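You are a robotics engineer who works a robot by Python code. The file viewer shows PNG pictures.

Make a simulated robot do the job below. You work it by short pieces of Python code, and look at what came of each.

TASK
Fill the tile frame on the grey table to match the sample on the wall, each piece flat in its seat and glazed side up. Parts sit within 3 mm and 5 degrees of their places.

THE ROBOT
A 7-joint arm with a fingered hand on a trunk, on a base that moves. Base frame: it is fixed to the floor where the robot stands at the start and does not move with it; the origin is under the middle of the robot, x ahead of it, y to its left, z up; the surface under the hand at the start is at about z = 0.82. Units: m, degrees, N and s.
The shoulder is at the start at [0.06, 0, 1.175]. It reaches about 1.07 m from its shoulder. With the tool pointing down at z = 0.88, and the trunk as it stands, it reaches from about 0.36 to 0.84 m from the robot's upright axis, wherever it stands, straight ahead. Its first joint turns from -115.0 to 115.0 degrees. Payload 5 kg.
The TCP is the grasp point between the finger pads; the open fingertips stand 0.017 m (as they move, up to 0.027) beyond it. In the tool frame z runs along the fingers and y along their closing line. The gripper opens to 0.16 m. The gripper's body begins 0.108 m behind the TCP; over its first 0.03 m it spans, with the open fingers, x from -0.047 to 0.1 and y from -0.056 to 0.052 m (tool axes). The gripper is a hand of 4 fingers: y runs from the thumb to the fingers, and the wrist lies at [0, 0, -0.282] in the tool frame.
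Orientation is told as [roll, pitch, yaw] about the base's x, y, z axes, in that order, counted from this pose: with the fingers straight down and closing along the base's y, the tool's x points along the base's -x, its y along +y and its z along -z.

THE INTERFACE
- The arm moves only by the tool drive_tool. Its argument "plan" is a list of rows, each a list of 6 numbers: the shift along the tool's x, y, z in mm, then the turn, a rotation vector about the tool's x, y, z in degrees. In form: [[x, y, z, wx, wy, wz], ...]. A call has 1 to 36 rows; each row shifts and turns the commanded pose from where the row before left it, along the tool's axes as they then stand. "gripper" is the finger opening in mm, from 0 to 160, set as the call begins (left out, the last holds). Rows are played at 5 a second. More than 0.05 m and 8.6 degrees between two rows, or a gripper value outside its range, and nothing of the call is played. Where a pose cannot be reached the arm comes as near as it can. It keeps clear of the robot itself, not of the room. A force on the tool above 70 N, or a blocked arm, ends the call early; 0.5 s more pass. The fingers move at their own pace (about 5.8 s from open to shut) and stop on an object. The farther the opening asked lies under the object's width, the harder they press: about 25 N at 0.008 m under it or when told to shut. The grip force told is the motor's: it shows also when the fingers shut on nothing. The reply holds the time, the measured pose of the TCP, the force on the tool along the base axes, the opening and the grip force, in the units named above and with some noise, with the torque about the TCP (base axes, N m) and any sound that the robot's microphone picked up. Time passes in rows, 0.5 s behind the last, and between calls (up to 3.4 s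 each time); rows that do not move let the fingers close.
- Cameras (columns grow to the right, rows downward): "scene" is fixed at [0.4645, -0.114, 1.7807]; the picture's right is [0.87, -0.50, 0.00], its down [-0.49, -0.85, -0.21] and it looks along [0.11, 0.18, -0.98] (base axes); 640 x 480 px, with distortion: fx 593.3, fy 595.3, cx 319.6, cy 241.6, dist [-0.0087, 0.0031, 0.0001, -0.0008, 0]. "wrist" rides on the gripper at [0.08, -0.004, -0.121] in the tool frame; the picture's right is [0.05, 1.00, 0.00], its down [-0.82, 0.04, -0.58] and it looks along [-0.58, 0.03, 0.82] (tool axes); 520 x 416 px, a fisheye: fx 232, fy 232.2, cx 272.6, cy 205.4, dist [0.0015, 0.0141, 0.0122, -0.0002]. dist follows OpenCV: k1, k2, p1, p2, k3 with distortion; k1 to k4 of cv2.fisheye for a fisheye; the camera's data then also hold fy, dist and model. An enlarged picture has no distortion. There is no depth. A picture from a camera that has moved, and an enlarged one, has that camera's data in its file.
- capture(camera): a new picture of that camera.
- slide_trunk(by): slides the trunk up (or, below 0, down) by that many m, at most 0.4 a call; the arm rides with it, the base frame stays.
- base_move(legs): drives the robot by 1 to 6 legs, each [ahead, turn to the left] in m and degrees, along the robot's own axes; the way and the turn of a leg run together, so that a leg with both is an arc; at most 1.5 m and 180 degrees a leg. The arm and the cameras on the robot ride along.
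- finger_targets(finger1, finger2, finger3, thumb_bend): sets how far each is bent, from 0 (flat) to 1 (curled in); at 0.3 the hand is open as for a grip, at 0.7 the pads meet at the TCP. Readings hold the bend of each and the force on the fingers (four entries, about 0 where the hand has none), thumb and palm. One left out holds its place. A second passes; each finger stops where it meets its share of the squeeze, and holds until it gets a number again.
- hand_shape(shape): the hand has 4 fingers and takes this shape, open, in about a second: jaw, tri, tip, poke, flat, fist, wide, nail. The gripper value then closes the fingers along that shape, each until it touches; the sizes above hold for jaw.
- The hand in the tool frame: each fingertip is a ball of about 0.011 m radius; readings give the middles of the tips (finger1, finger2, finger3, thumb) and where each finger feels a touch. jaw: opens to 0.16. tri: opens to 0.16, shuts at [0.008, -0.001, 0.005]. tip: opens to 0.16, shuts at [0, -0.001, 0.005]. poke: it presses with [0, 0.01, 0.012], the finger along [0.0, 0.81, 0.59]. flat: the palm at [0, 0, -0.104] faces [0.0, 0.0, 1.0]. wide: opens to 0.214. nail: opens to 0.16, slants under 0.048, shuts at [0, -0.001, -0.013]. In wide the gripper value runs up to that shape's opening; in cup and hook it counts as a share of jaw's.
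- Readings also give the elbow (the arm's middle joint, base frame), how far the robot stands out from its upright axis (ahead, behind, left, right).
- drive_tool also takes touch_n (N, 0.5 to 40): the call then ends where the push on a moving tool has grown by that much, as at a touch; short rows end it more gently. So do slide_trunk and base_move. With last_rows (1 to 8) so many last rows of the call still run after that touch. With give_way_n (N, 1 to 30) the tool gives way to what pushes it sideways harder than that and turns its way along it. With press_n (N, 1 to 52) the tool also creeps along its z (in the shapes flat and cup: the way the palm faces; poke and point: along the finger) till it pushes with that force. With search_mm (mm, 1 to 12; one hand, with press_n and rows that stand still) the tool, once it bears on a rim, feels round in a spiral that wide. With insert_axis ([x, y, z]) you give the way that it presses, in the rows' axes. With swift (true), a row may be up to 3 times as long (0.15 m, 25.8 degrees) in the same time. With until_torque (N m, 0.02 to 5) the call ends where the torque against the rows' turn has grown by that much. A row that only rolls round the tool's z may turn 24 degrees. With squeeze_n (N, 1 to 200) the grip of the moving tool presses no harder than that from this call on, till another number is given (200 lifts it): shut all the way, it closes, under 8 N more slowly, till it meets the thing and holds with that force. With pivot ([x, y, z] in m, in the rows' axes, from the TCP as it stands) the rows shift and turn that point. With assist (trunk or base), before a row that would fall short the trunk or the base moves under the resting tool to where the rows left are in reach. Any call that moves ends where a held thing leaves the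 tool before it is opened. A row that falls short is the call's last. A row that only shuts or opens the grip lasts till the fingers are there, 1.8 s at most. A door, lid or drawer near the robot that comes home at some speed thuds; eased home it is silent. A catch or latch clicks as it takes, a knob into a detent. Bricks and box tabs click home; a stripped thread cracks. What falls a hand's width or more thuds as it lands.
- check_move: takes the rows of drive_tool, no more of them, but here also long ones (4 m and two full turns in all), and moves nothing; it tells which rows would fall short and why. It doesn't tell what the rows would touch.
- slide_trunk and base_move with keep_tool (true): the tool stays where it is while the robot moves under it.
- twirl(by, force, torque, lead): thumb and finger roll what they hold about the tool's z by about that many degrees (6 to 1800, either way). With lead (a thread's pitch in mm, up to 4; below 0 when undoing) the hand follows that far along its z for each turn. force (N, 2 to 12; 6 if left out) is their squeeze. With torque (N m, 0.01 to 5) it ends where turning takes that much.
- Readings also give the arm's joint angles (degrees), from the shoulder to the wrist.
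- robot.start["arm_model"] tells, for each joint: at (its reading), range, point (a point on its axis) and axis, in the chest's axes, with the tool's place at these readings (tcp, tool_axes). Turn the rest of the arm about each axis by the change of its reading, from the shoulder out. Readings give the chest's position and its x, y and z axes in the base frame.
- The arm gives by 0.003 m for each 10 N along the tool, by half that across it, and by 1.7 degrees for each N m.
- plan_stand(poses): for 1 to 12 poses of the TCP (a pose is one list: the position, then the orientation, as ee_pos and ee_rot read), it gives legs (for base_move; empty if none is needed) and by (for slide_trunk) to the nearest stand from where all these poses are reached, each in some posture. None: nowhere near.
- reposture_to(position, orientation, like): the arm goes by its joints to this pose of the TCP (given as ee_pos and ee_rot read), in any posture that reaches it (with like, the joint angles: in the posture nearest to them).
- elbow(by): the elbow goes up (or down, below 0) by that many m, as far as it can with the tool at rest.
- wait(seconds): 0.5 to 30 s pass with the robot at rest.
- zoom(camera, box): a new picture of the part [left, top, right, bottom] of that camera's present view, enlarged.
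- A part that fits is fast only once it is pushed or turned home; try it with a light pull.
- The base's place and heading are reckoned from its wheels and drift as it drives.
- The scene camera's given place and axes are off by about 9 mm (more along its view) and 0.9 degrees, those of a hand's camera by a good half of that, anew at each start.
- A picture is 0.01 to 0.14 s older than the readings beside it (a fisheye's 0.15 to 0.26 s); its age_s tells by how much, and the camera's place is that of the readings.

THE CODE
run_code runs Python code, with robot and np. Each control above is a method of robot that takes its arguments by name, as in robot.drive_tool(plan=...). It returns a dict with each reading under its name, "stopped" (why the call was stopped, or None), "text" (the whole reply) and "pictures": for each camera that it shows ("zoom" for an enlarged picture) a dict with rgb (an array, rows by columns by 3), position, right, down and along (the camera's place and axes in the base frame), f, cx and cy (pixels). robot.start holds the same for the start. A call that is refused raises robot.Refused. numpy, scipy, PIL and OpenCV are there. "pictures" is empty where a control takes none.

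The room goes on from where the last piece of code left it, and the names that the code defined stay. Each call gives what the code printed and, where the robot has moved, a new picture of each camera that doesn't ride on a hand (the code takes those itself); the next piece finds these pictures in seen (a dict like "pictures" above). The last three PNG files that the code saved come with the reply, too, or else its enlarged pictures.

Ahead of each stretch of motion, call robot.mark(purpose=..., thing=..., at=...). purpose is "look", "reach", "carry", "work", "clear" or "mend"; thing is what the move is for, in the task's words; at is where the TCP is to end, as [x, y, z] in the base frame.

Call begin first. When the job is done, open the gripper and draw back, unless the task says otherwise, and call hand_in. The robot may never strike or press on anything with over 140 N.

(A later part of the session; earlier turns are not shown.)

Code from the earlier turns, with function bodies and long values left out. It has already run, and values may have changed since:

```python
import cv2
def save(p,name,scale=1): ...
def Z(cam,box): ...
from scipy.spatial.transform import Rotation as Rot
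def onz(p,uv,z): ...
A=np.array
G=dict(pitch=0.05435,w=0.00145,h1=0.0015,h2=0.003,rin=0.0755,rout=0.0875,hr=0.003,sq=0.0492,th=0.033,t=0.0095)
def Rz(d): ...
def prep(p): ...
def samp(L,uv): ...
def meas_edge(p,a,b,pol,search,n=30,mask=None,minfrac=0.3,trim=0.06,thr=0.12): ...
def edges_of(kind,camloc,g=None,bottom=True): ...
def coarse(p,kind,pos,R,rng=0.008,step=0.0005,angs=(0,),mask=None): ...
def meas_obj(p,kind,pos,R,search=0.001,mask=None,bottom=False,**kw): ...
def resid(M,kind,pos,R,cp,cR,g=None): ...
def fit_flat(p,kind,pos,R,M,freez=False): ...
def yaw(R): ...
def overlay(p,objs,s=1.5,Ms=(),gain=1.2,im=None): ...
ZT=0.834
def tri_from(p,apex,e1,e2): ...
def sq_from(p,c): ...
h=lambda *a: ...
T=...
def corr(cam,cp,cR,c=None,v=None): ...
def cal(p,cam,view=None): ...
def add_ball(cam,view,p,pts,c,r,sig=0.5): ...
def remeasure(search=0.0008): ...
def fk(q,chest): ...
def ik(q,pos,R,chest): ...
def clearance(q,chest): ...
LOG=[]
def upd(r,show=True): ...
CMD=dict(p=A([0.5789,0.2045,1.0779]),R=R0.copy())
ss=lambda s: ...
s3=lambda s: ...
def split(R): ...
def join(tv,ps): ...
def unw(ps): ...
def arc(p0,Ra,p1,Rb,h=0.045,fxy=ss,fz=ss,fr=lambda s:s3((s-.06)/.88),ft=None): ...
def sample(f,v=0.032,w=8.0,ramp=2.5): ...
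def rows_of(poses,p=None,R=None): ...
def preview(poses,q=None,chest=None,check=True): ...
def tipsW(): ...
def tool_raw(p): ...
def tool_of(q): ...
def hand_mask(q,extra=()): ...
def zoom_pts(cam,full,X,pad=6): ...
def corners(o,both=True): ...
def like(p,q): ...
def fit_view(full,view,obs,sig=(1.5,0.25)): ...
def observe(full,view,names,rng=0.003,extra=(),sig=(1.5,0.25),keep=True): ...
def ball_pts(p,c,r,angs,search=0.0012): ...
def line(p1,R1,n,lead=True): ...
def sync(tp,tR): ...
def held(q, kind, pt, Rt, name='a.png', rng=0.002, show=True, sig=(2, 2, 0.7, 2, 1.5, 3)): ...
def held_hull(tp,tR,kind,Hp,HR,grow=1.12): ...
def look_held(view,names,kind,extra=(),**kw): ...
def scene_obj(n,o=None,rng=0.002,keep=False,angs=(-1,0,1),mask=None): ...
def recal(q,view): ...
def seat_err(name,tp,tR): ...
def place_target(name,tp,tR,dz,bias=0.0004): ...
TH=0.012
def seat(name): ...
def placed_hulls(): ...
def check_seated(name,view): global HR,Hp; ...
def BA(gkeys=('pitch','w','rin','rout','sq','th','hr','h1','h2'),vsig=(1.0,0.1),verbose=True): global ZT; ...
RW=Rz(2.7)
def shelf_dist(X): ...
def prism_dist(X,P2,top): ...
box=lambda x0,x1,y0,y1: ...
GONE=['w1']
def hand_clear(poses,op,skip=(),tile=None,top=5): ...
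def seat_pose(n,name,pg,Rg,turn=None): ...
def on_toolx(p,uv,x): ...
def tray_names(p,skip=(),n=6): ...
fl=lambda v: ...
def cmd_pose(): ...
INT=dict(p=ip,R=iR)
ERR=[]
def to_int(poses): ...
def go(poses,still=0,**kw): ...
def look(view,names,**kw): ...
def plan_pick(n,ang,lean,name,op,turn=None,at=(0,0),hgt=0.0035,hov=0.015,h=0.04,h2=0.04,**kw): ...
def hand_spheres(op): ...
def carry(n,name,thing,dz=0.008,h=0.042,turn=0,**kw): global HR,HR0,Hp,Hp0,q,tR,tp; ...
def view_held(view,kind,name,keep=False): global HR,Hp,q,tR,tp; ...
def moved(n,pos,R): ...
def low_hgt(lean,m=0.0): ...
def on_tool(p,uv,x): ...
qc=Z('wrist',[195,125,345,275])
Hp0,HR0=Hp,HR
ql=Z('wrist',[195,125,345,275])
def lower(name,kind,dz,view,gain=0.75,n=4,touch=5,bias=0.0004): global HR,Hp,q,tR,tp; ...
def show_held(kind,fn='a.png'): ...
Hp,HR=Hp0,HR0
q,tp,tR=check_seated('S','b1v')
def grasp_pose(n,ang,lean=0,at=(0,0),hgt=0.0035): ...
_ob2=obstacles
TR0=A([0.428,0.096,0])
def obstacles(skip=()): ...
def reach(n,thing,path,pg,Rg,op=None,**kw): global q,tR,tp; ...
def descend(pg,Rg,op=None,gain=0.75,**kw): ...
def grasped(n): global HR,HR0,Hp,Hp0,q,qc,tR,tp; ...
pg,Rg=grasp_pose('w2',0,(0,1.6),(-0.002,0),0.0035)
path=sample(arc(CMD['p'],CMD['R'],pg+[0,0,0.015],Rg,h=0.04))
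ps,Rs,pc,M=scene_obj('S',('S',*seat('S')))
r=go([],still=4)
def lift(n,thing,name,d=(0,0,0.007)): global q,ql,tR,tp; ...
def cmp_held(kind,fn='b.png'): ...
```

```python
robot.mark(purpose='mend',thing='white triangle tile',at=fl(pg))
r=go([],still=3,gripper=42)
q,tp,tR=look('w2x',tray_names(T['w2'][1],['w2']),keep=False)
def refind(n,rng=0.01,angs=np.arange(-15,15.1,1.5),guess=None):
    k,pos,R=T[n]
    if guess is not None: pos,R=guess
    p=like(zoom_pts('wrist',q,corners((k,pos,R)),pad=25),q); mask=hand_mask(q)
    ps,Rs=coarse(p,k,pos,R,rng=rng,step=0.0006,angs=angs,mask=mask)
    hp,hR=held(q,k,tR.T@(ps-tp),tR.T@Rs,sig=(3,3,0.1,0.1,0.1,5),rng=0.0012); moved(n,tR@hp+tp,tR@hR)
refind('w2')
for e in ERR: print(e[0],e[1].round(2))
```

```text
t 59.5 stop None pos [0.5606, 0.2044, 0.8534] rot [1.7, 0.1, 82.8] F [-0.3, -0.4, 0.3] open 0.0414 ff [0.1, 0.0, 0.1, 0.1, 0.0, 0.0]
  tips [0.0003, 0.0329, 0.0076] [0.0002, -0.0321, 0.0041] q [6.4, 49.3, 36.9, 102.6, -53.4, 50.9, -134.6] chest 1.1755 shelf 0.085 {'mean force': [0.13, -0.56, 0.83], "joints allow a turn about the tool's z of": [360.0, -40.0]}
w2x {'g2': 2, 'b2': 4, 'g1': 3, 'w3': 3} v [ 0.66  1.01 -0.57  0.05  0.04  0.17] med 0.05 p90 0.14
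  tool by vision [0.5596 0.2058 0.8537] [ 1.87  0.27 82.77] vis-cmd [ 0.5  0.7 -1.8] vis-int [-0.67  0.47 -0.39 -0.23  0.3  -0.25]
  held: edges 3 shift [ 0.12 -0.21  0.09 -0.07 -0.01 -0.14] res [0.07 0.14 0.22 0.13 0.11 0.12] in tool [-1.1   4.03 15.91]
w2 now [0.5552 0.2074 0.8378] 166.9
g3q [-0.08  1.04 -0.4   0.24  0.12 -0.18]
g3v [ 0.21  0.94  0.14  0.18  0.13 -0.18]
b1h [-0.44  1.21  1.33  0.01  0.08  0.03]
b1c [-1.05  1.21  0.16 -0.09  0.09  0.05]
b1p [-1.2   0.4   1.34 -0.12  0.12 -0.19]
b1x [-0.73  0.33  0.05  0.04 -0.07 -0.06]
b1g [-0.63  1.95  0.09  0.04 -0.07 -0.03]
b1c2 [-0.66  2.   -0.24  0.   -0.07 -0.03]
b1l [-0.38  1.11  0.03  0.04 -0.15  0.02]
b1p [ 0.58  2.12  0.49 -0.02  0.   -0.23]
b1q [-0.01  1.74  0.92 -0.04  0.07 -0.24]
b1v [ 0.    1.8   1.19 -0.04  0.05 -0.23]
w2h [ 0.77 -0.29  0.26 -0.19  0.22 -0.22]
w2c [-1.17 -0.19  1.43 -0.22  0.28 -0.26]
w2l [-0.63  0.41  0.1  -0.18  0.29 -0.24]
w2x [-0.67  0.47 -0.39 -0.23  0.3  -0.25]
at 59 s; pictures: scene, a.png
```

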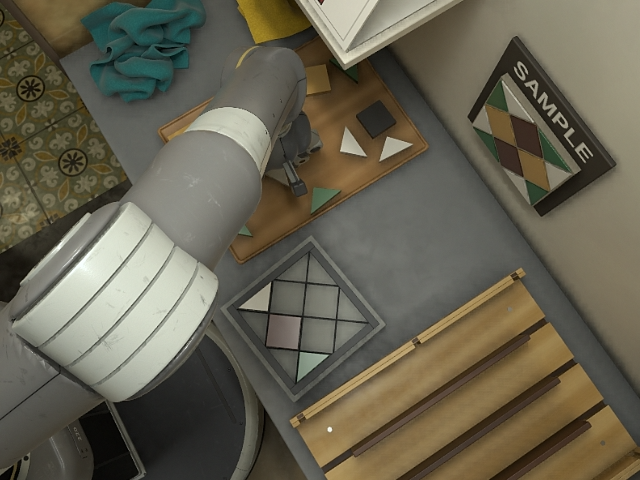

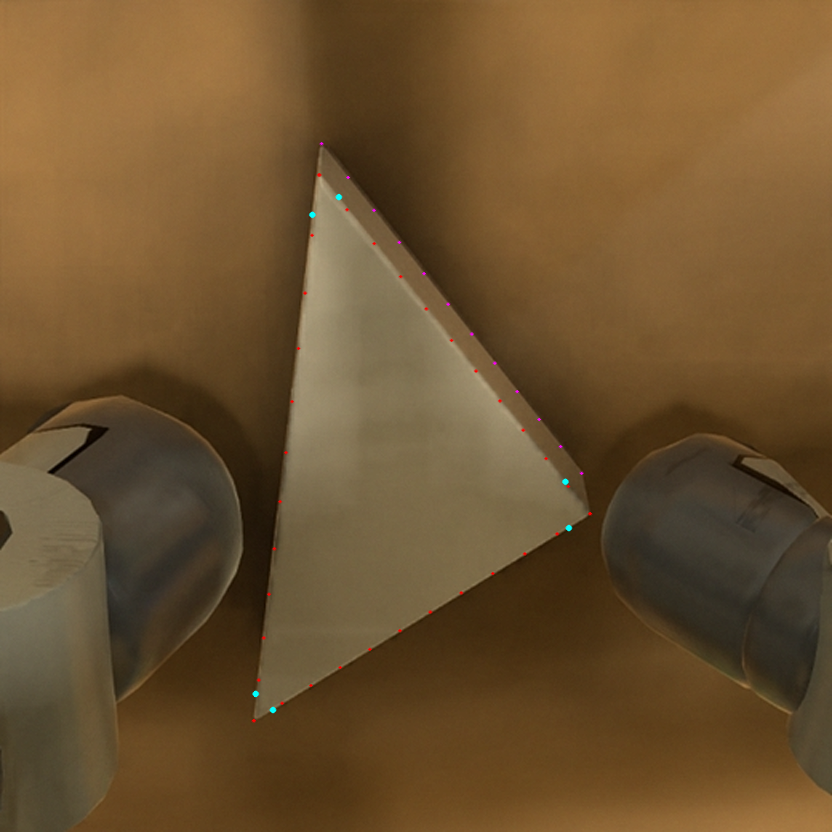

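```python
pg,Rg=grasp_pose('w2',0,(0,1.6),(-0.002,0),0.0025)
def descend(n,pg,Rg,op=None,gain=0.8,zoff=0.0007,nrow=4,**kw):
    global q,tp,tR
    sync([tp[0],tp[1],INT['p'][2]+zoff],INT['R']); p1=pg.copy(); d=(pg-tp)[:2]; L=np.linalg.norm(d); p1[:2]=tp[:2]+d*max(gain,1-0.0004/L)
    go(line(p1,Rg,nrow),still=2,**({'gripper':op} if op else {}),**kw)
    q,tp,tR=look(n+'g',tray_names(pg),keep=False); k,pos,R=T[n]
    print('  tile in tool',(tR.T@(pos-tp)*1000).round(2),'apex',(tR.T@(corners(T[n])[0]-tp)*1000).round(2),'err',(tR.T@(tp-pg)*1000).round(2))
descend('w2',pg,Rg,zoff=0.0009)
```

```text
t 60.8 stop None pos [0.557, 0.207, 0.8466] rot [1.6, 0.0, 77.0] F [-0.5, -0.7, 2.1] open 0.042 ff [0.0, 0.0, 0.0, 0.0, 2.6, 0.0]
  tips [-0.0003, 0.0324, 0.0059] [0.0, -0.0337, 0.0032] q [5.4, 49.4, 35.5, 103.1, -52.5, 49.0, -128.0] chest 1.1756 shelf 0.092 {'mean force': [-0.01, -0.05, 0.9], 'touch': [None, None, None, [-0.0003, -0.038, 0.0192]], "joints allow a turn about the tool's z of": [360.0, -50.0]}
w2g {'w2': 3, 'g2': 3, 'blue': 3, 'b2': 4, 'g1': 2, 'w3': 3} v [ 2.29  1.09 -0.25  0.08  0.15  0.15] med 0.08 p90 0.30
  tool by vision [0.5564 0.2064 0.8464] [ 1.67  0.2  76.94] vis-cmd [-0.7 -0.4  0. ] vis-int [-1.33  0.07  0.94 -0.17  0.11  0.05]
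  tile in tool [-0.64  1.16  8.59] apex [-0.66 17.49  9.07] err [ 0.61  0.16 -0.03]
at 61 s; pictures: scene, 344_zoom.png, 345_zoom.png, 346_zoom.png
```

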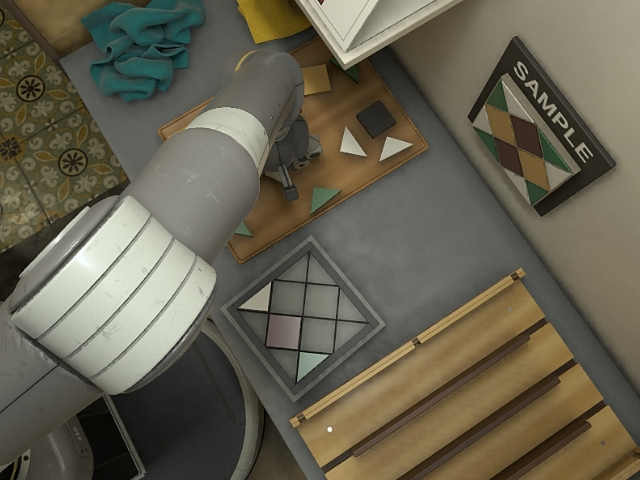

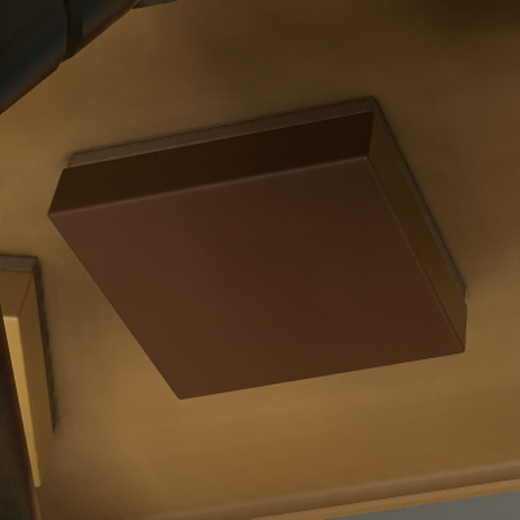

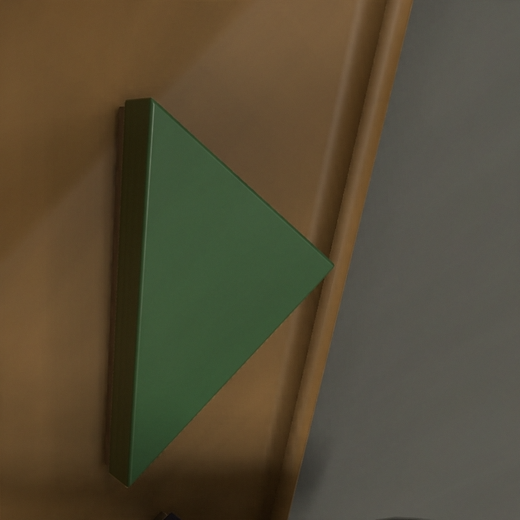

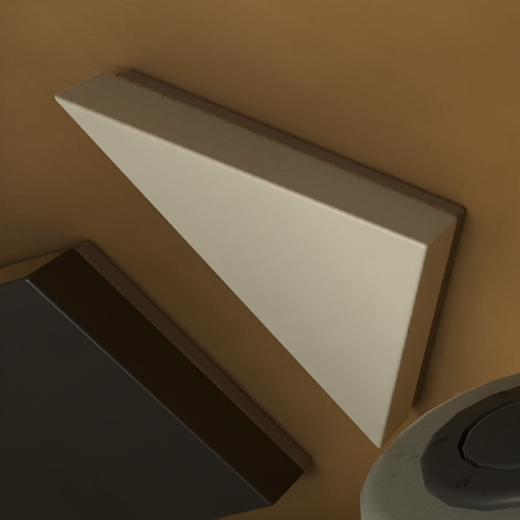

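```python
upd(robot.finger_targets(finger2=0.67,thumb_bend=0.67)); r=go([],still=4); print(r['bend'])
grasped('w2')
ff=r['finger forces']
if ff[1]>2.5 and ff[4]>2.5: lift('w2','white triangle tile','En')
```

```text
t 62.1 stop None pos [0.5569, 0.2055, 0.8469] rot [1.3, 0.0, 76.9] F [1.0, -0.9, 3.0] open 0.1457 ff [0.0, 0.1, 0.0, 0.1, 3.9, 0.0]
  tips [0.0002, 0.0268, 0.0085] [-0.0003, -0.0322, 0.0047] q [5.3, 49.2, 35.4, 103.3, -52.6, 48.8, -127.7] chest 1.1756 shelf 0.092 {'mean force': [0.53, -0.39, 3.38], 'touch': [None, None, None, [0.0007, -0.0357, 0.0195]]}
t 63.2 stop None pos [0.5567, 0.2056, 0.8469] rot [1.3, 0.0, 76.9] F [0.1, -0.5, 4.8] open 0.1458 ff [0.0, 0.8, 0.0, 0.1, 4.8, 0.0]
  tips [-0.0001, 0.0219, 0.0066] [-0.0003, -0.0322, 0.0047] q [5.3, 49.2, 35.4, 103.3, -52.6, 48.8, -127.7] chest 1.1756 shelf 0.092 {'mean force': [0.39, -0.47, 3.98], 'touch': [None, [-0.0007, 0.0121, 0.0079], None, [0.0007, -0.0342, 0.0186]], "joints allow a turn about the tool's z of": [360.0, -50.0]}
[0.01, 0.64, 0.02, 0.61]
w2c {'g2': 3, 'blue': 3, 'g1': 2, 'b2': 4, 'w3': 3} v [ 2.67  0.2  -1.29  0.   -0.09  0.03] med 0.08 p90 0.22
  tool by vision [0.5568 0.2064 0.8468] [ 1.35  0.18 76.91] vis-cmd [-0.3 -0.5  0.5] vis-int [-0.97 -0.    1.38 -0.24 -0.2   0.02]
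  held: edges 3 shift [-6.03  0.16  0.07 -0.03 -0.01 -0.01] res [0.07 0.08 0.22 0.06 0.02 0.22] in tool [-0.46 -4.47  8.81]
at 63 s; pictures: scene, a.png
```

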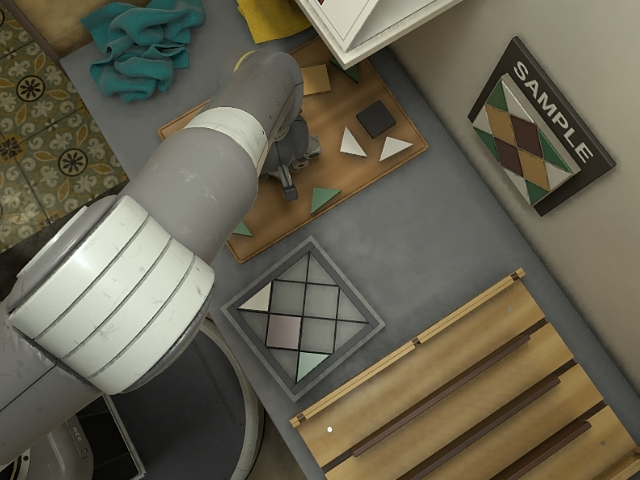

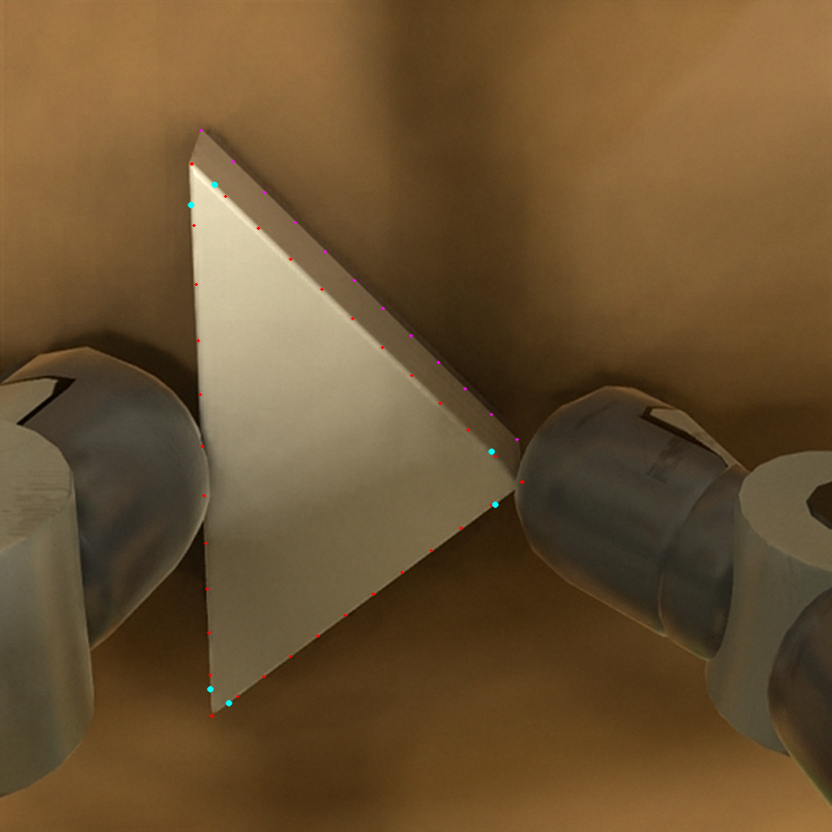

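```python
sync(INT['p'],INT['R']); R1=CMD['R']@Rot.from_euler('x',1.5,degrees=True).as_matrix()
r=go(line(CMD['p']+[0,0,0.0002],R1,2),still=5); print(r['bend'])
grasped('w2')
ff=r['finger forces']
if ff[1]>2.5 and ff[4]>2.5: lift('w2','white triangle tile','En')
```

```text
t 64.7 stop None pos [0.5564, 0.2062, 0.846] rot [0.3, -0.1, 76.9] F [-1.3, -0.6, 1.3] open 0.1463 ff [0.0, 2.3, 0.1, 0.0, 2.6, 0.1]
  tips [0.0, 0.0199, 0.0074] [-0.0003, -0.033, 0.0054] q [4.8, 48.5, 34.9, 104.5, -53.2, 47.1, -125.7] chest 1.1755 shelf 0.099 {'mean force': [-0.62, -0.22, 1.94], 'touch': [None, [-0.0002, 0.0109, 0.0082], None, [0.0005, -0.0259, 0.011]], "joints allow a turn about the tool's z of": [360.0, -50.0]}
[0.01, 0.65, 0.02, 0.61]
w2c {'g2': 3, 'blue': 3, 'g1': 2, 'b2': 4, 'w3': 3} v [ 2.04  0.75 -1.25  0.08  0.03 -0.05] med 0.08 p90 0.19
  tool by vision [0.556  0.2068 0.8463] [ 0.18 -0.02 76.89] vis-cmd [-1.8  0.4  0.7] vis-int [-1.79  0.42  0.67  0.04  0.08 -0.  ]
  held: edges 1 shift [-2.92 -2.95  0.    0.   -0.    0.22] res [-0. -0.] in tool [-3.32 -2.06  8.48]
at 65 s; pictures: scene, a.png
```

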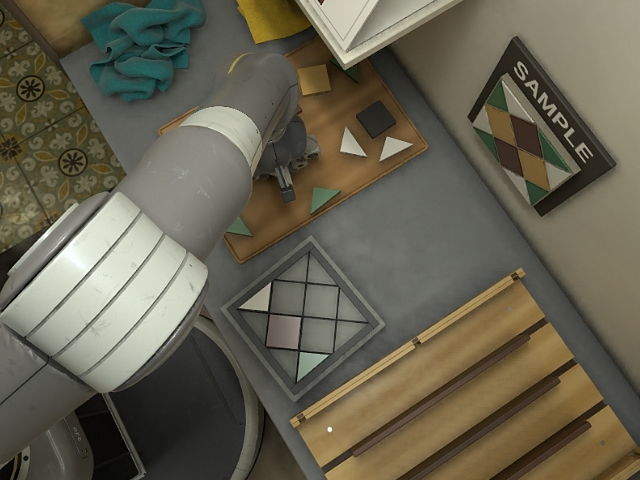

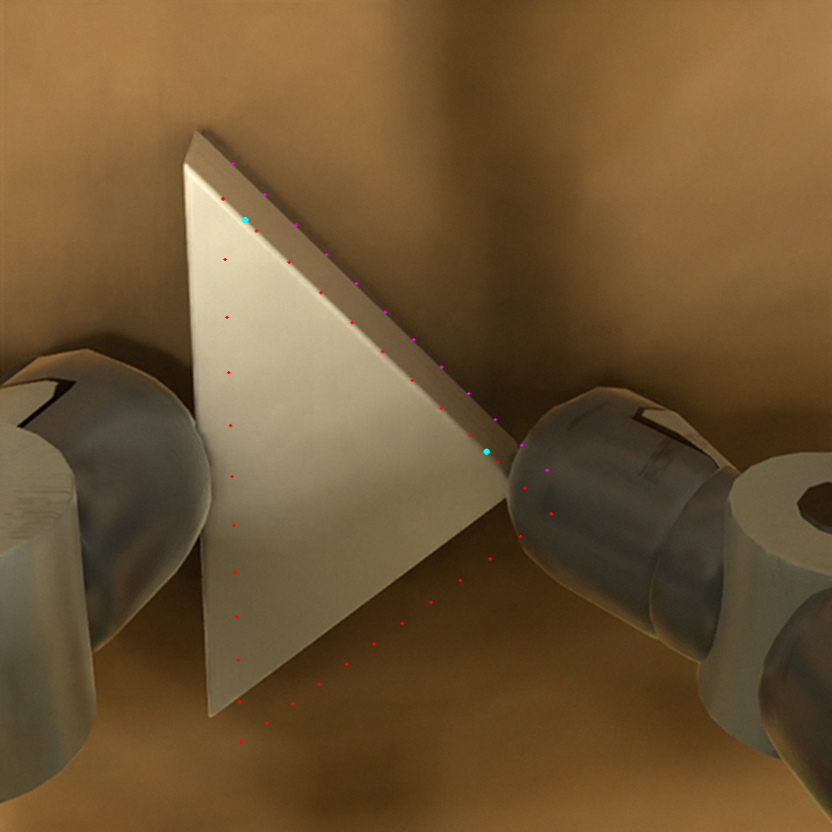

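```python
refind('w2',angs=(-1,0,1)); grasped('w2')
lift('w2','white triangle tile','En')
```

```text
held: edges 3 shift [ 0.09  0.15  0.07 -0.05  0.01  0.16] res [0.11 0.05 0.09 0.15 0.07 0.09] in tool [-0.07 -5.45  8.4 ]
w2 now [0.5613 0.2056 0.8378] 167.0
w2c {'g2': 3, 'blue': 3, 'b2': 4, 'g1': 2, 'w3': 3} v [ 1.96  0.88 -1.32  0.11  0.07 -0.03] med 0.08 p90 0.21
  tool by vision [0.556  0.2068 0.8464] [ 0.22  0.01 76.89] vis-cmd [-1.8  0.4  0.8] vis-int [-1.81  0.41  0.76  0.01  0.12  0.01]
  held: edges 3 shift [ 0.02 -0.03  0.07 -0.05  0.01  0.  ] res [0.11 0.06 0.1  0.15 0.07 0.1 ] in tool [-0.12 -5.46  8.48]
t 65.8 stop None pos [0.5574, 0.2057, 0.8518] rot [0.3, -0.2, 77.0] F [-0.3, -0.5, -0.3] open 0.1467 ff [0.1, 1.9, 0.2, 0.1, 1.6, 0.0]
  tips [0.0, 0.0199, 0.0074] [-0.0001, -0.0331, 0.0065] q [5.1, 48.0, 35.3, 104.4, -52.9, 47.7, -126.4] chest 1.1755 shelf 0.095 {'mean force': [0.19, -0.29, -0.48], 'touch': [None, [-0.0004, 0.0104, 0.0081], None, [-0.0002, -0.0224, 0.009]], "joints allow a turn about the tool's z of": [360.0, -50.0]}
[0.01, 0.65, 0.02, 0.61]
w2l {'g2': 3, 'blue': 3, 'b2': 4, 'g1': 2, 'w3': 3} v [ 1.14  0.04 -0.63  0.08 -0.07  0.06] med 0.07 p90 0.20
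  tool by vision [0.5571 0.2063 0.8519] [ 0.28 -0.01 76.93] vis-cmd [ 1.1 -0.5 -1.5] vis-int [-0.69 -0.05 -0.75  0.05  0.17  0.04]
  held: edges 3 shift [-0.39  0.51  0.62  0.04 -0.28 -0.09] res [ 0.01  0.01  0.02  0.   -0.01  0.02] in tool [ 0.38 -5.85  7.86]
at 66 s; pictures: scene, a.png, b.png
```

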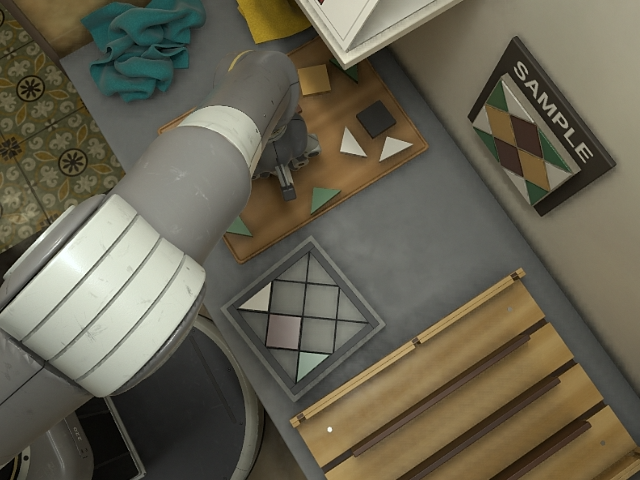

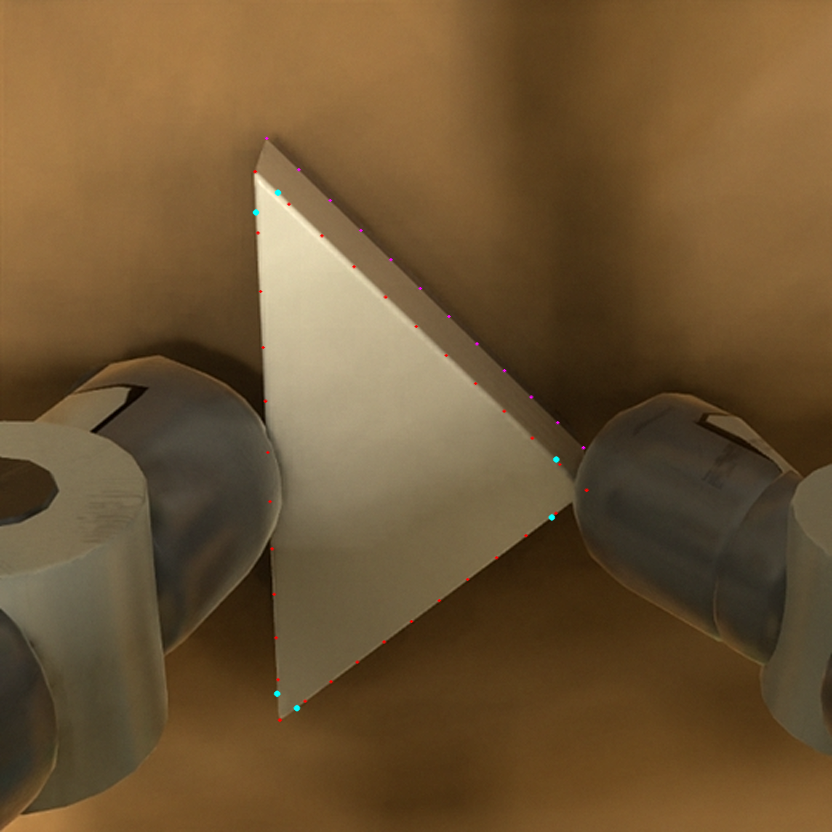

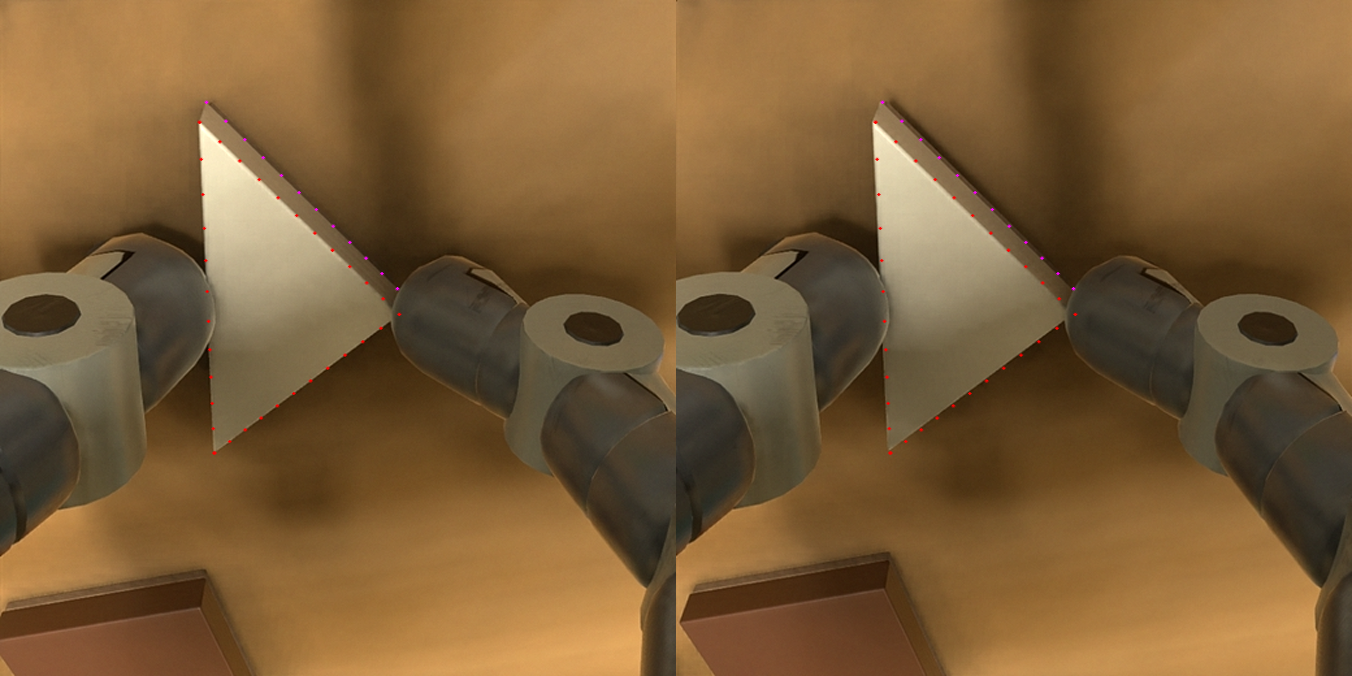

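```python
def carry(n,name,thing,dz=0.009,h=0.036,turn=0,**kw):
    global Hp,HR,Hp0,HR0,q,tp,tR
    kind=T[n][0]; Hp,HR=Hp0,HR0
    if n not in GONE: GONE.append(n)
    sync(INT['p']+OFFS,INT['R']); p1,R1=place_target(name,tp,Rz(turn)@INT['R'],dz)
    path=sample(arc(CMD['p'],CMD['R'],p1,R1,h=h,**kw),ramp=3); preview(path,check=False); hand_clear(path[2:],0.032 if kind=='T' else 0.046,[],(kind,Hp,HR))
    txt=robot.check_move(plan=rows_of(path))['text']; assert txt.startswith('every row is in reach'),txt
    robot.mark(purpose='carry',thing=thing,at=fl(p1-[0,0,0.004]))
    r=go(path,still=3); assert not r['stopped']
    q,tp,tR=look_held(n+'p',['F'],kind,extra=placed_hulls()); held(q,kind,Hp0,HR0,sig=(1,1,0.3,0.5,0.5,3)); cmp_held(kind); return seat_err(name,tp,tR)
OFFS=A([0.4,1.9,0.5])/1000
Hp0=A([0.0,-5.85,8.7])/1000
carry('w2','En','white triangle tile')
```

```text
15 rows; shelf min 0.090 end 0.261 q [ 28.  36.  23. 118. -36.  36. -95.]
  clear: frame 4.7(tile@12), Es 10.1(tile@12), Ws 22.9(f13@12), rack 25.0(thdip@12), g2 30.3(thn@1)
t 67.7 stop stopped in row 7: the held thing left the tool; the commanded pose is now the measured one pos [0.5411, 0.0864, 0.8938] rot [0.1, 0.1, 47.3] F [0.1, -0.3, -0.2] open 0.145 ff [0.1, 0.1, 0.0, 0.1, 0.0, 0.0]
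  tips [0.0005, 0.0158, 0.0071] [-0.0007, -0.032, 0.0071] q [17.3, 37.0, 32.9, 114.2, -43.5, 44.3, -112.7] chest 1.1755 shelf 0.129 {"joints allow a turn about the tool's z of": [360.0, -70.0], 'stopped in row 7': 'the held thing left the tool; the commanded pose is now the measured one'}
Traceback (most recent call last):
  File "code56", line 14, in <module>
    carry('w2','En','white triangle tile')
    ~~~~~^^^^^^^^^^^^^^^^^^^^^^^^^^^^^^^^^
  File "code56", line 10, in carry
    r=go(path,still=3); assert not r['stopped']
                               ^^^^^^^^^^^^^^^^
AssertionError
at 68 s; pictures: scene
```

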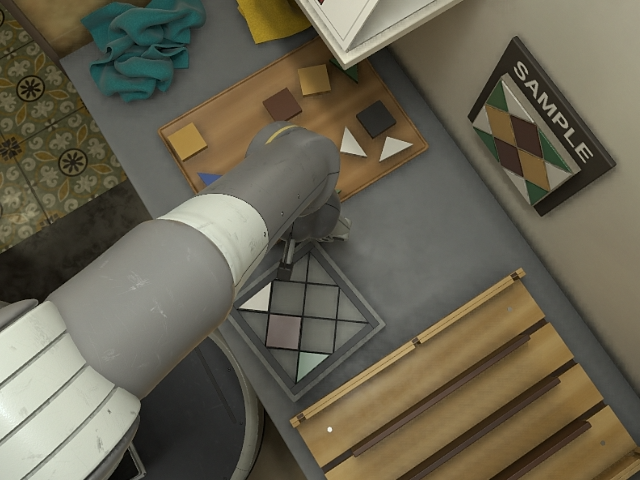

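```python
print(LOG[-1]['text']); GONE.remove('w2')
w=robot.capture(camera='wrist')['pictures']['wrist']; save(overlay(cal(w,'wrist'),[T[n] for n in T if n not in GONE],2),'a.png')
save(Z('wrist',[180,110,400,330]),'b.png',2)
```

```text
t: 67.7
ee_pos: [0.5411, 0.0864, 0.8938]
ee_rot: [0.1, 0.1, 47.3]
wrist_force: [0.1, -0.3, -0.2]
wrist_torque: [-0.02, 0.0, 0.01]
opening: 0.145
finger_force: 0.1
shape: fingers
bend: [0.01, 0.67, 0.02, 0.63]
finger forces: [0.1, 0.1, 0.0, 0.1, 0.0, 0.0]
fingertips: [[0.0304, 0.1237, -0.0144], [0.0005, 0.0158, 0.0071], [-0.0299, 0.1241, -0.0149], [-0.0007, -0.032, 0.0071]]
joint angles: [17.3, 37.0, 32.9, 114.2, -43.5, 44.3, -112.7]
elbow: [0.3139, -0.0556, 1.4652]
joints allow a turn about the tool's z of: [360.0, -70.0]
trunk travel left (down, up): [-0.784, 0.206]
robot x, y, heading: [-0.0008, 0.0027, 0.2]
stands out: [0.612, 0.302, 0.345, 0.345]
chest position: [-0.0002, 0.0001, 1.1755]
chest axes: [[1.0, 0.0001, 0.0], [-0.0001, 1.0, -0.0006], [0.0, 0.0006, 1.0]]
stopped in row 7: the held thing left the tool; the commanded pose is now the measured one
at 68 s; pictures: a.png, b.png
```

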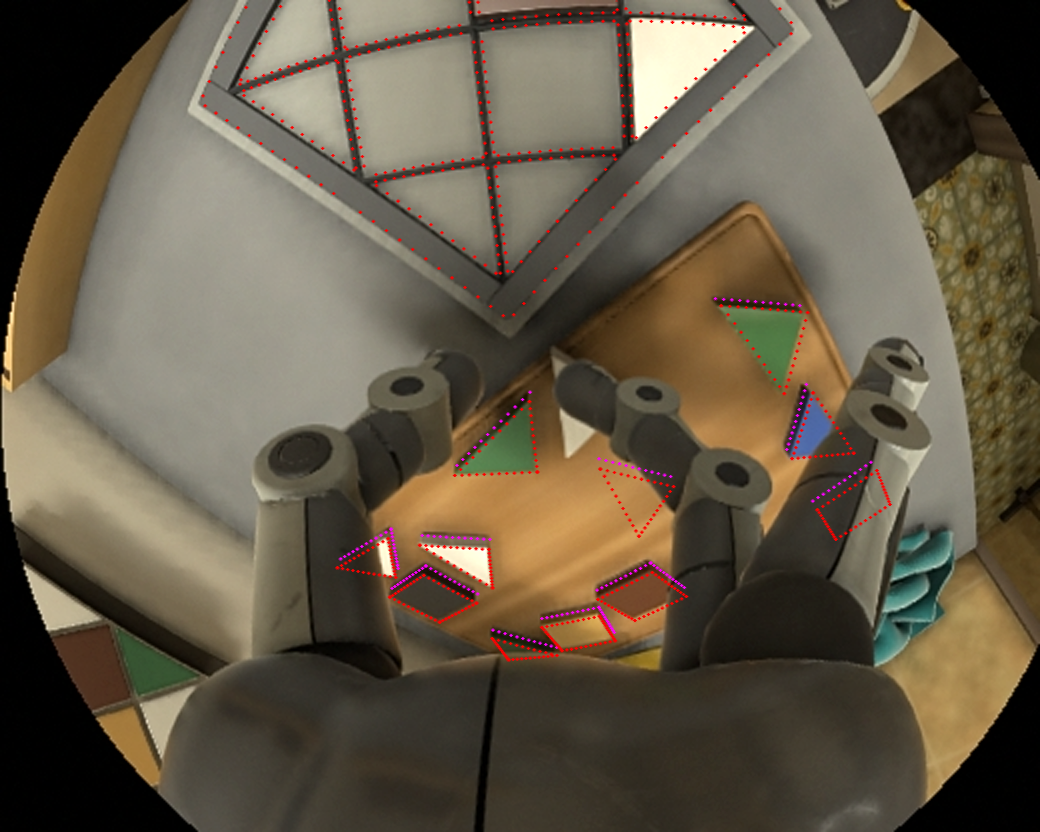

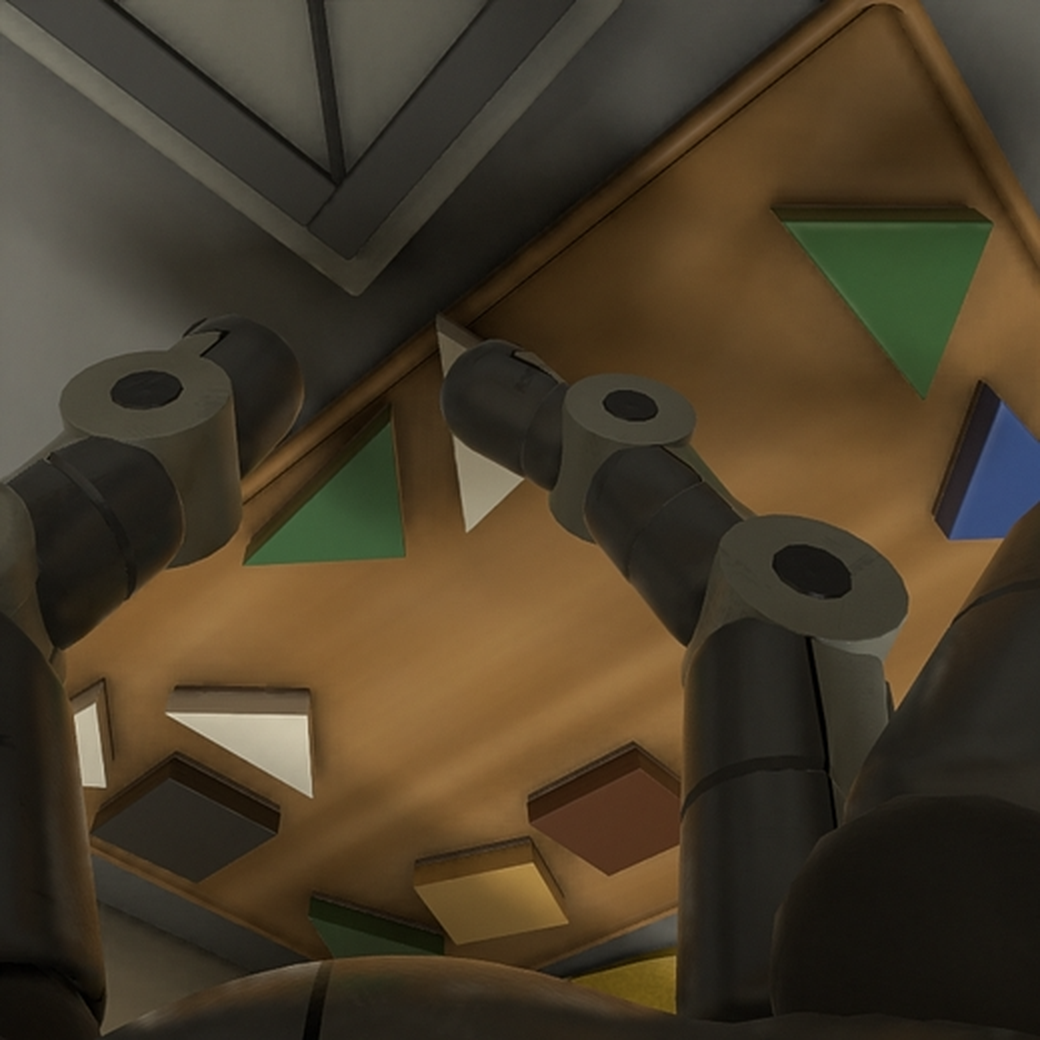

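```python
q,tp,tR=look('w2y',['F','g1','w3','b2','black','blue'],keep=False,extra=placed_hulls())
pz=like(Z('wrist',[180,110,400,330]),q); P=onz(pz,A([(439,330),(467,531)])/2,ZT); print(P,np.linalg.norm(P[0]-P[1]))
d=P[1]-P[0]; d/=np.linalg.norm(d); ap=A([-d[1],d[0],0])
refind('w2',rng=0.002,angs=(-2,-1,0,1,2),guess=(P[1]-d*G['th']+ap*G['th']/2,Rz(np.degrees(np.arctan2(ap[1],ap[0])))))
held(q,'T',tR.T@(T['g2'][1]-tp),tR.T@T['g2'][2],name='b.png',sig=(3,3,0.1,0.1,0.1,5))
def plot_map(fn,hands=(),extra=()):
    s=2400; im=np.full((1180,1500,3),255,np.uint8); f=lambda X:np.c_[(0.46-np.atleast_2d(X)[:,1])*s,(0.85-np.atleast_2d(X)[:,0])*s].astype(np.int32)
    for n,(P,top) in obstacles().items():
        cv2.polylines(im,[f(P)],True,(0,0,0),1,cv2.LINE_AA)
        if not n.startswith(('rim','tray','frame')): cv2.putText(im,n,tuple(int(v) for v in f(P).mean(0)-[12,-5]),0,.6,(0,0,200))
    for P in extra: cv2.polylines(im,[f(P)],True,(0,160,0),1,cv2.LINE_AA)
    for p,R,op in hands:
        for nm,c,rr in hand_spheres(op):
            if nm in ('f2','th','f13'): cv2.circle(im,tuple(int(v) for v in f(R@c+p)[0]),int(rr*s),(255,0,0) if nm!='th' else (200,0,200),1,cv2.LINE_AA)
    for xx in np.arange(0.4,0.86,0.05): cv2.putText(im,'%.2f'%xx,(2,int((0.85-xx)*s)),0,.5,(0,0,0))
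    for yy in np.arange(-0.15,0.46,0.05): cv2.putText(im,'%.2f'%yy,(int((0.46-yy)*s)-15,1170),0,.5,(0,0,0))
    save(im,fn)
F13=(0.096,0.005)
pg,Rg=grasp_pose('g2',0,(5,-2),(0,0),0.0015); hand_clear([(pg,Rg)],0.039,top=7)
plot_map('c.png',[(pg,Rg,0.039)])
```

```text
w2y {'F': 28, 'g1': 2, 'w3': 3, 'b2': 4, 'black': 4, 'blue': 2} v [-0.16 -1.82 -0.69 -0.33  0.19  0.11] med 0.06 p90 0.16
  tool by vision [0.5413 0.0862 0.8926] [ 0.39 -0.12 47.47] vis-cmd [ 17.  156.   26.5] vis-int [-0.4   0.75 -0.49  0.36  0.06  0.02]
[[0.5448 0.1003 0.8378]
 [0.5781 0.1534 0.8378]] 0.06271067679468309
  held: edges 2 shift [ 0.13  0.08 -0.    0.01 -0.    0.16] res [ 0.01 -0.01 -0.03  0.03] in tool [-40.11  27.8   55.11]
w2 now [0.5477 0.1348 0.8378] 148.1
  held: edges 3 shift [ 0.19  0.33  0.   -0.01 -0.01 -0.03] res [0.   0.01 0.01 0.   0.   0.01] in tool [-74.64 -11.32  54.91]
  clear: tray -4.5(f13@0), rimR 0.1(th@0), g2 2.8(f2@0), w2 8.0(f2@0), b2 29.7(f13@0), frame 48.3(th@0), w3 60.8(f13@0)
at 68 s; pictures: a.png, b.png, c.png
```

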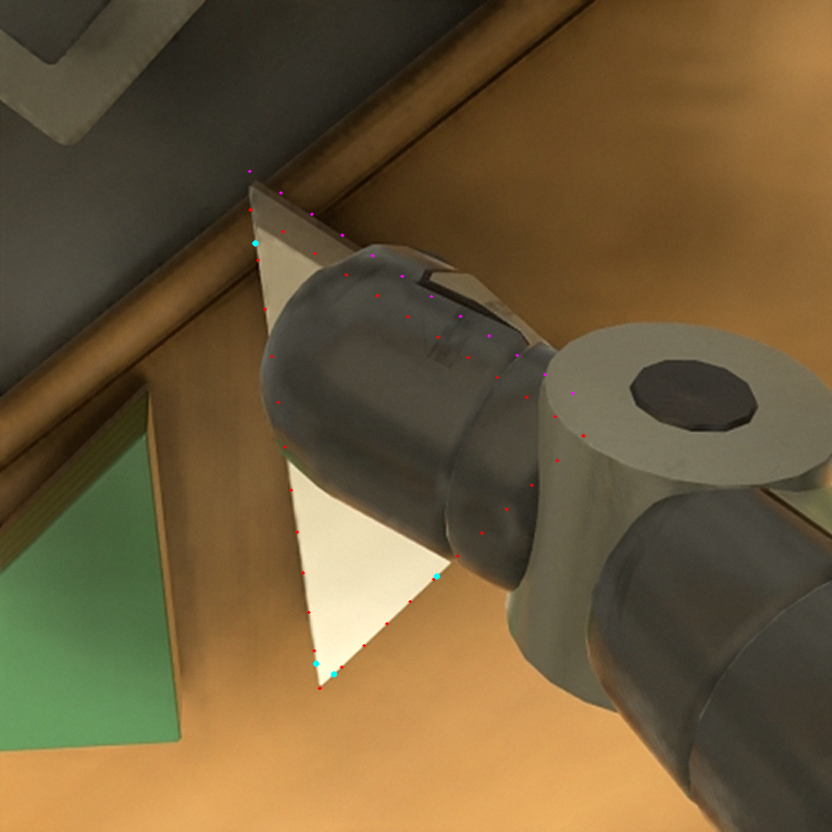

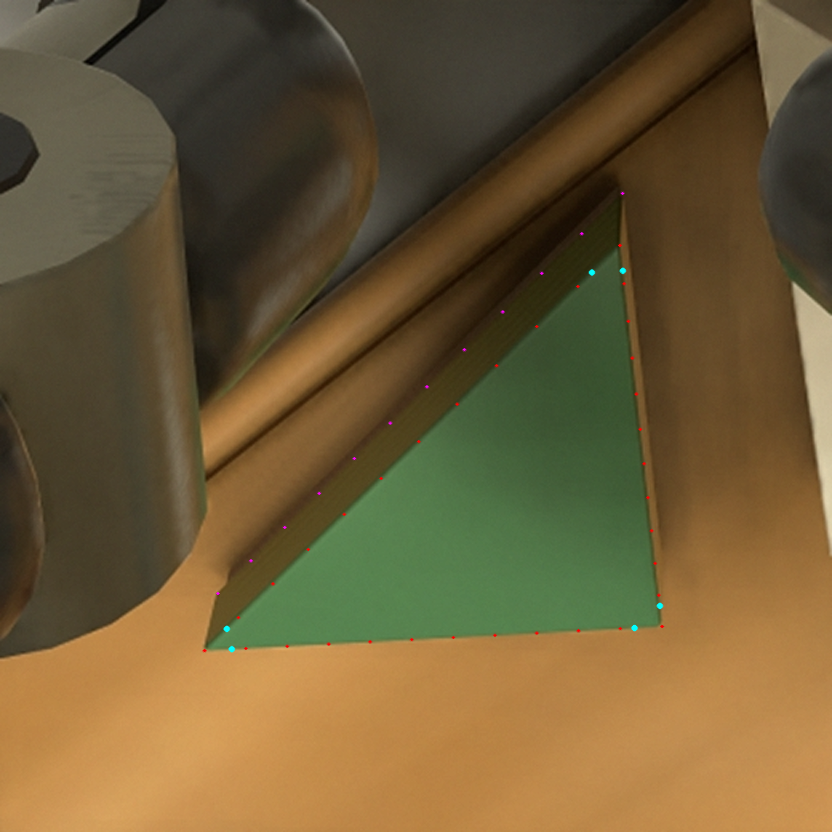

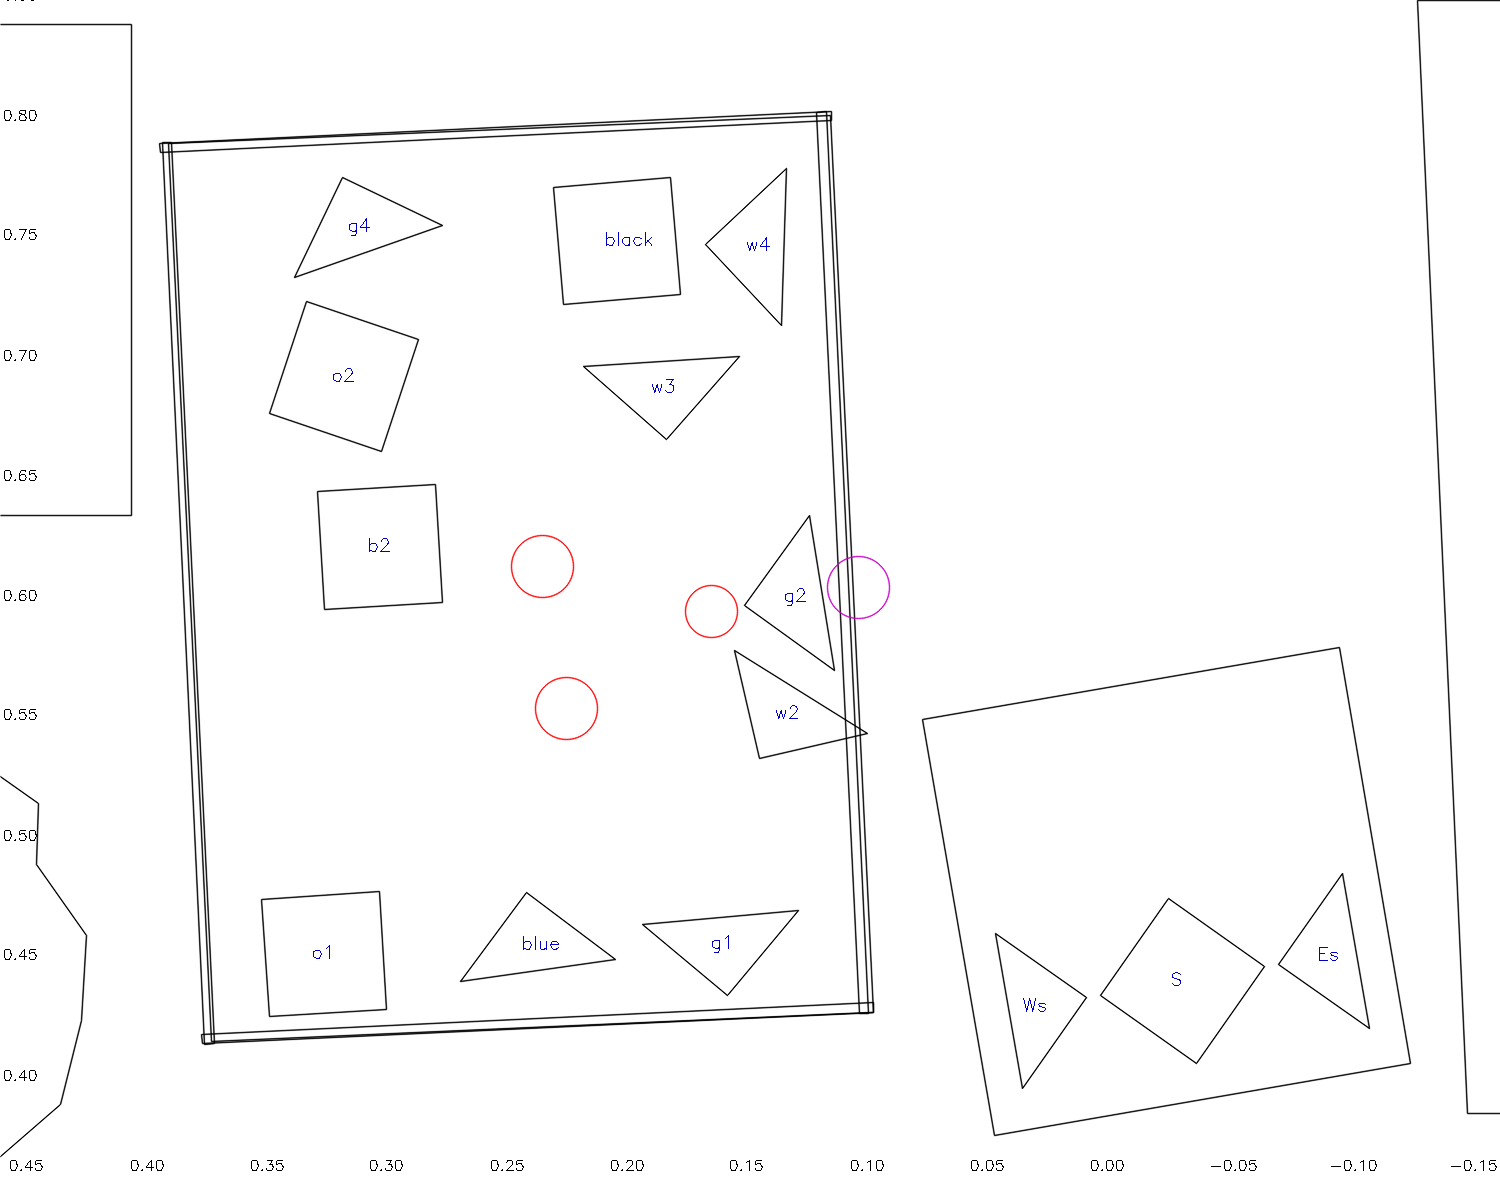

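```python
sync(tp,INT['R']); F13=(0.125,-0.0155)
pg,Rg,path=plan_pick('g2',0,(3,-0.8),'Sw',0.040,hgt=0.0014,h=0.004,fz=lambda s:s**2,fxy=lambda s:s3(s/0.85),fr=lambda s:s3(s/0.9))
reach('g2','green triangle tile',path,pg,Rg,op=40,squeeze_n=8)
save(overlay(q,[T[n] for n in T if n not in GONE],2),'a.png')
```

```text
grasp [0.5998 0.1343 0.8452] [-0.8 -3.   9.4]
8 rows; shelf min 0.071 end 0.074 q [  3.  43.  22. 104. -39.  41. -73.]
every row is in reach
fingertips at the last pose, as now bent (base frame): [[0.55, 0.251, 0.872], [0.598, 0.149, 0.854], [0.609, 0.261, 0.876], [0.606, 0.102, 0.854]]
  clear: g2 10.4(f2@6), w2 13.9(f2n@6), rimR 14.0(th@6), tray 14.6(f2n@6), b2 27.1(f13@6)
  clear: rimR -0.5(th@0), tray -0.4(f2n@0), g2 3.3(f2@0), w2 8.2(f2@0), b2 13.5(f13@0)
place [0.4164 0.0017 0.8558] [ -0.8  -3.  -80.2]
16 rows; shelf min 0.076 end 0.272 q [ -2.  25.   0. 137. -16.  21.  -3.]
  clear: Ws 4.2(f2n@12), S 4.5(f2n@12), frame 11.3(f2n@12), w2 18.8(f2n@0), rimR 26.5(tile@0)
  clear: Ws -3.0(f2@0), S -3.0(f2@0), frame -0.6(f2n@0), w2 44.4(f13@0), rimR 52.0(f13@0)
t 70.0 stop None pos [0.6009, 0.1328, 0.8595] rot [-0.8, -2.9, 9.3] F [-0.1, -0.1, -1.5] open 0.0389 ff [0.1, 0.0, 0.0, 0.0, 0.0, 0.0]
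  tips [0.0, 0.0295, 0.0067] [0.0003, -0.0334, 0.0048] q [2.7, 43.4, 21.7, 103.7, -38.7, 40.9, -73.7] chest 1.1755 shelf 0.073 {'mean force': [-0.22, 0.4, -0.06], "joints allow a turn about the tool's z of": [340.0, -110.0]}
g2h {'g2': 3, 'w2': 3, 'w3': 3, 'w4': 3, 'black': 4} v [ 2.75 -0.48 -0.82 -0.08  0.03  0.15] med 0.08 p90 0.23
  tool by vision [0.6004 0.1345 0.8596] [-0.71 -2.92  9.21] vis-cmd [ 0.6  0.2 -0.6] vis-int [ 0.16  0.96 -1.08  0.08  0.09 -0.21]
  hover error mm [ 0.6  0.2 14.4]
at 70 s; pictures: scene, a.png
```

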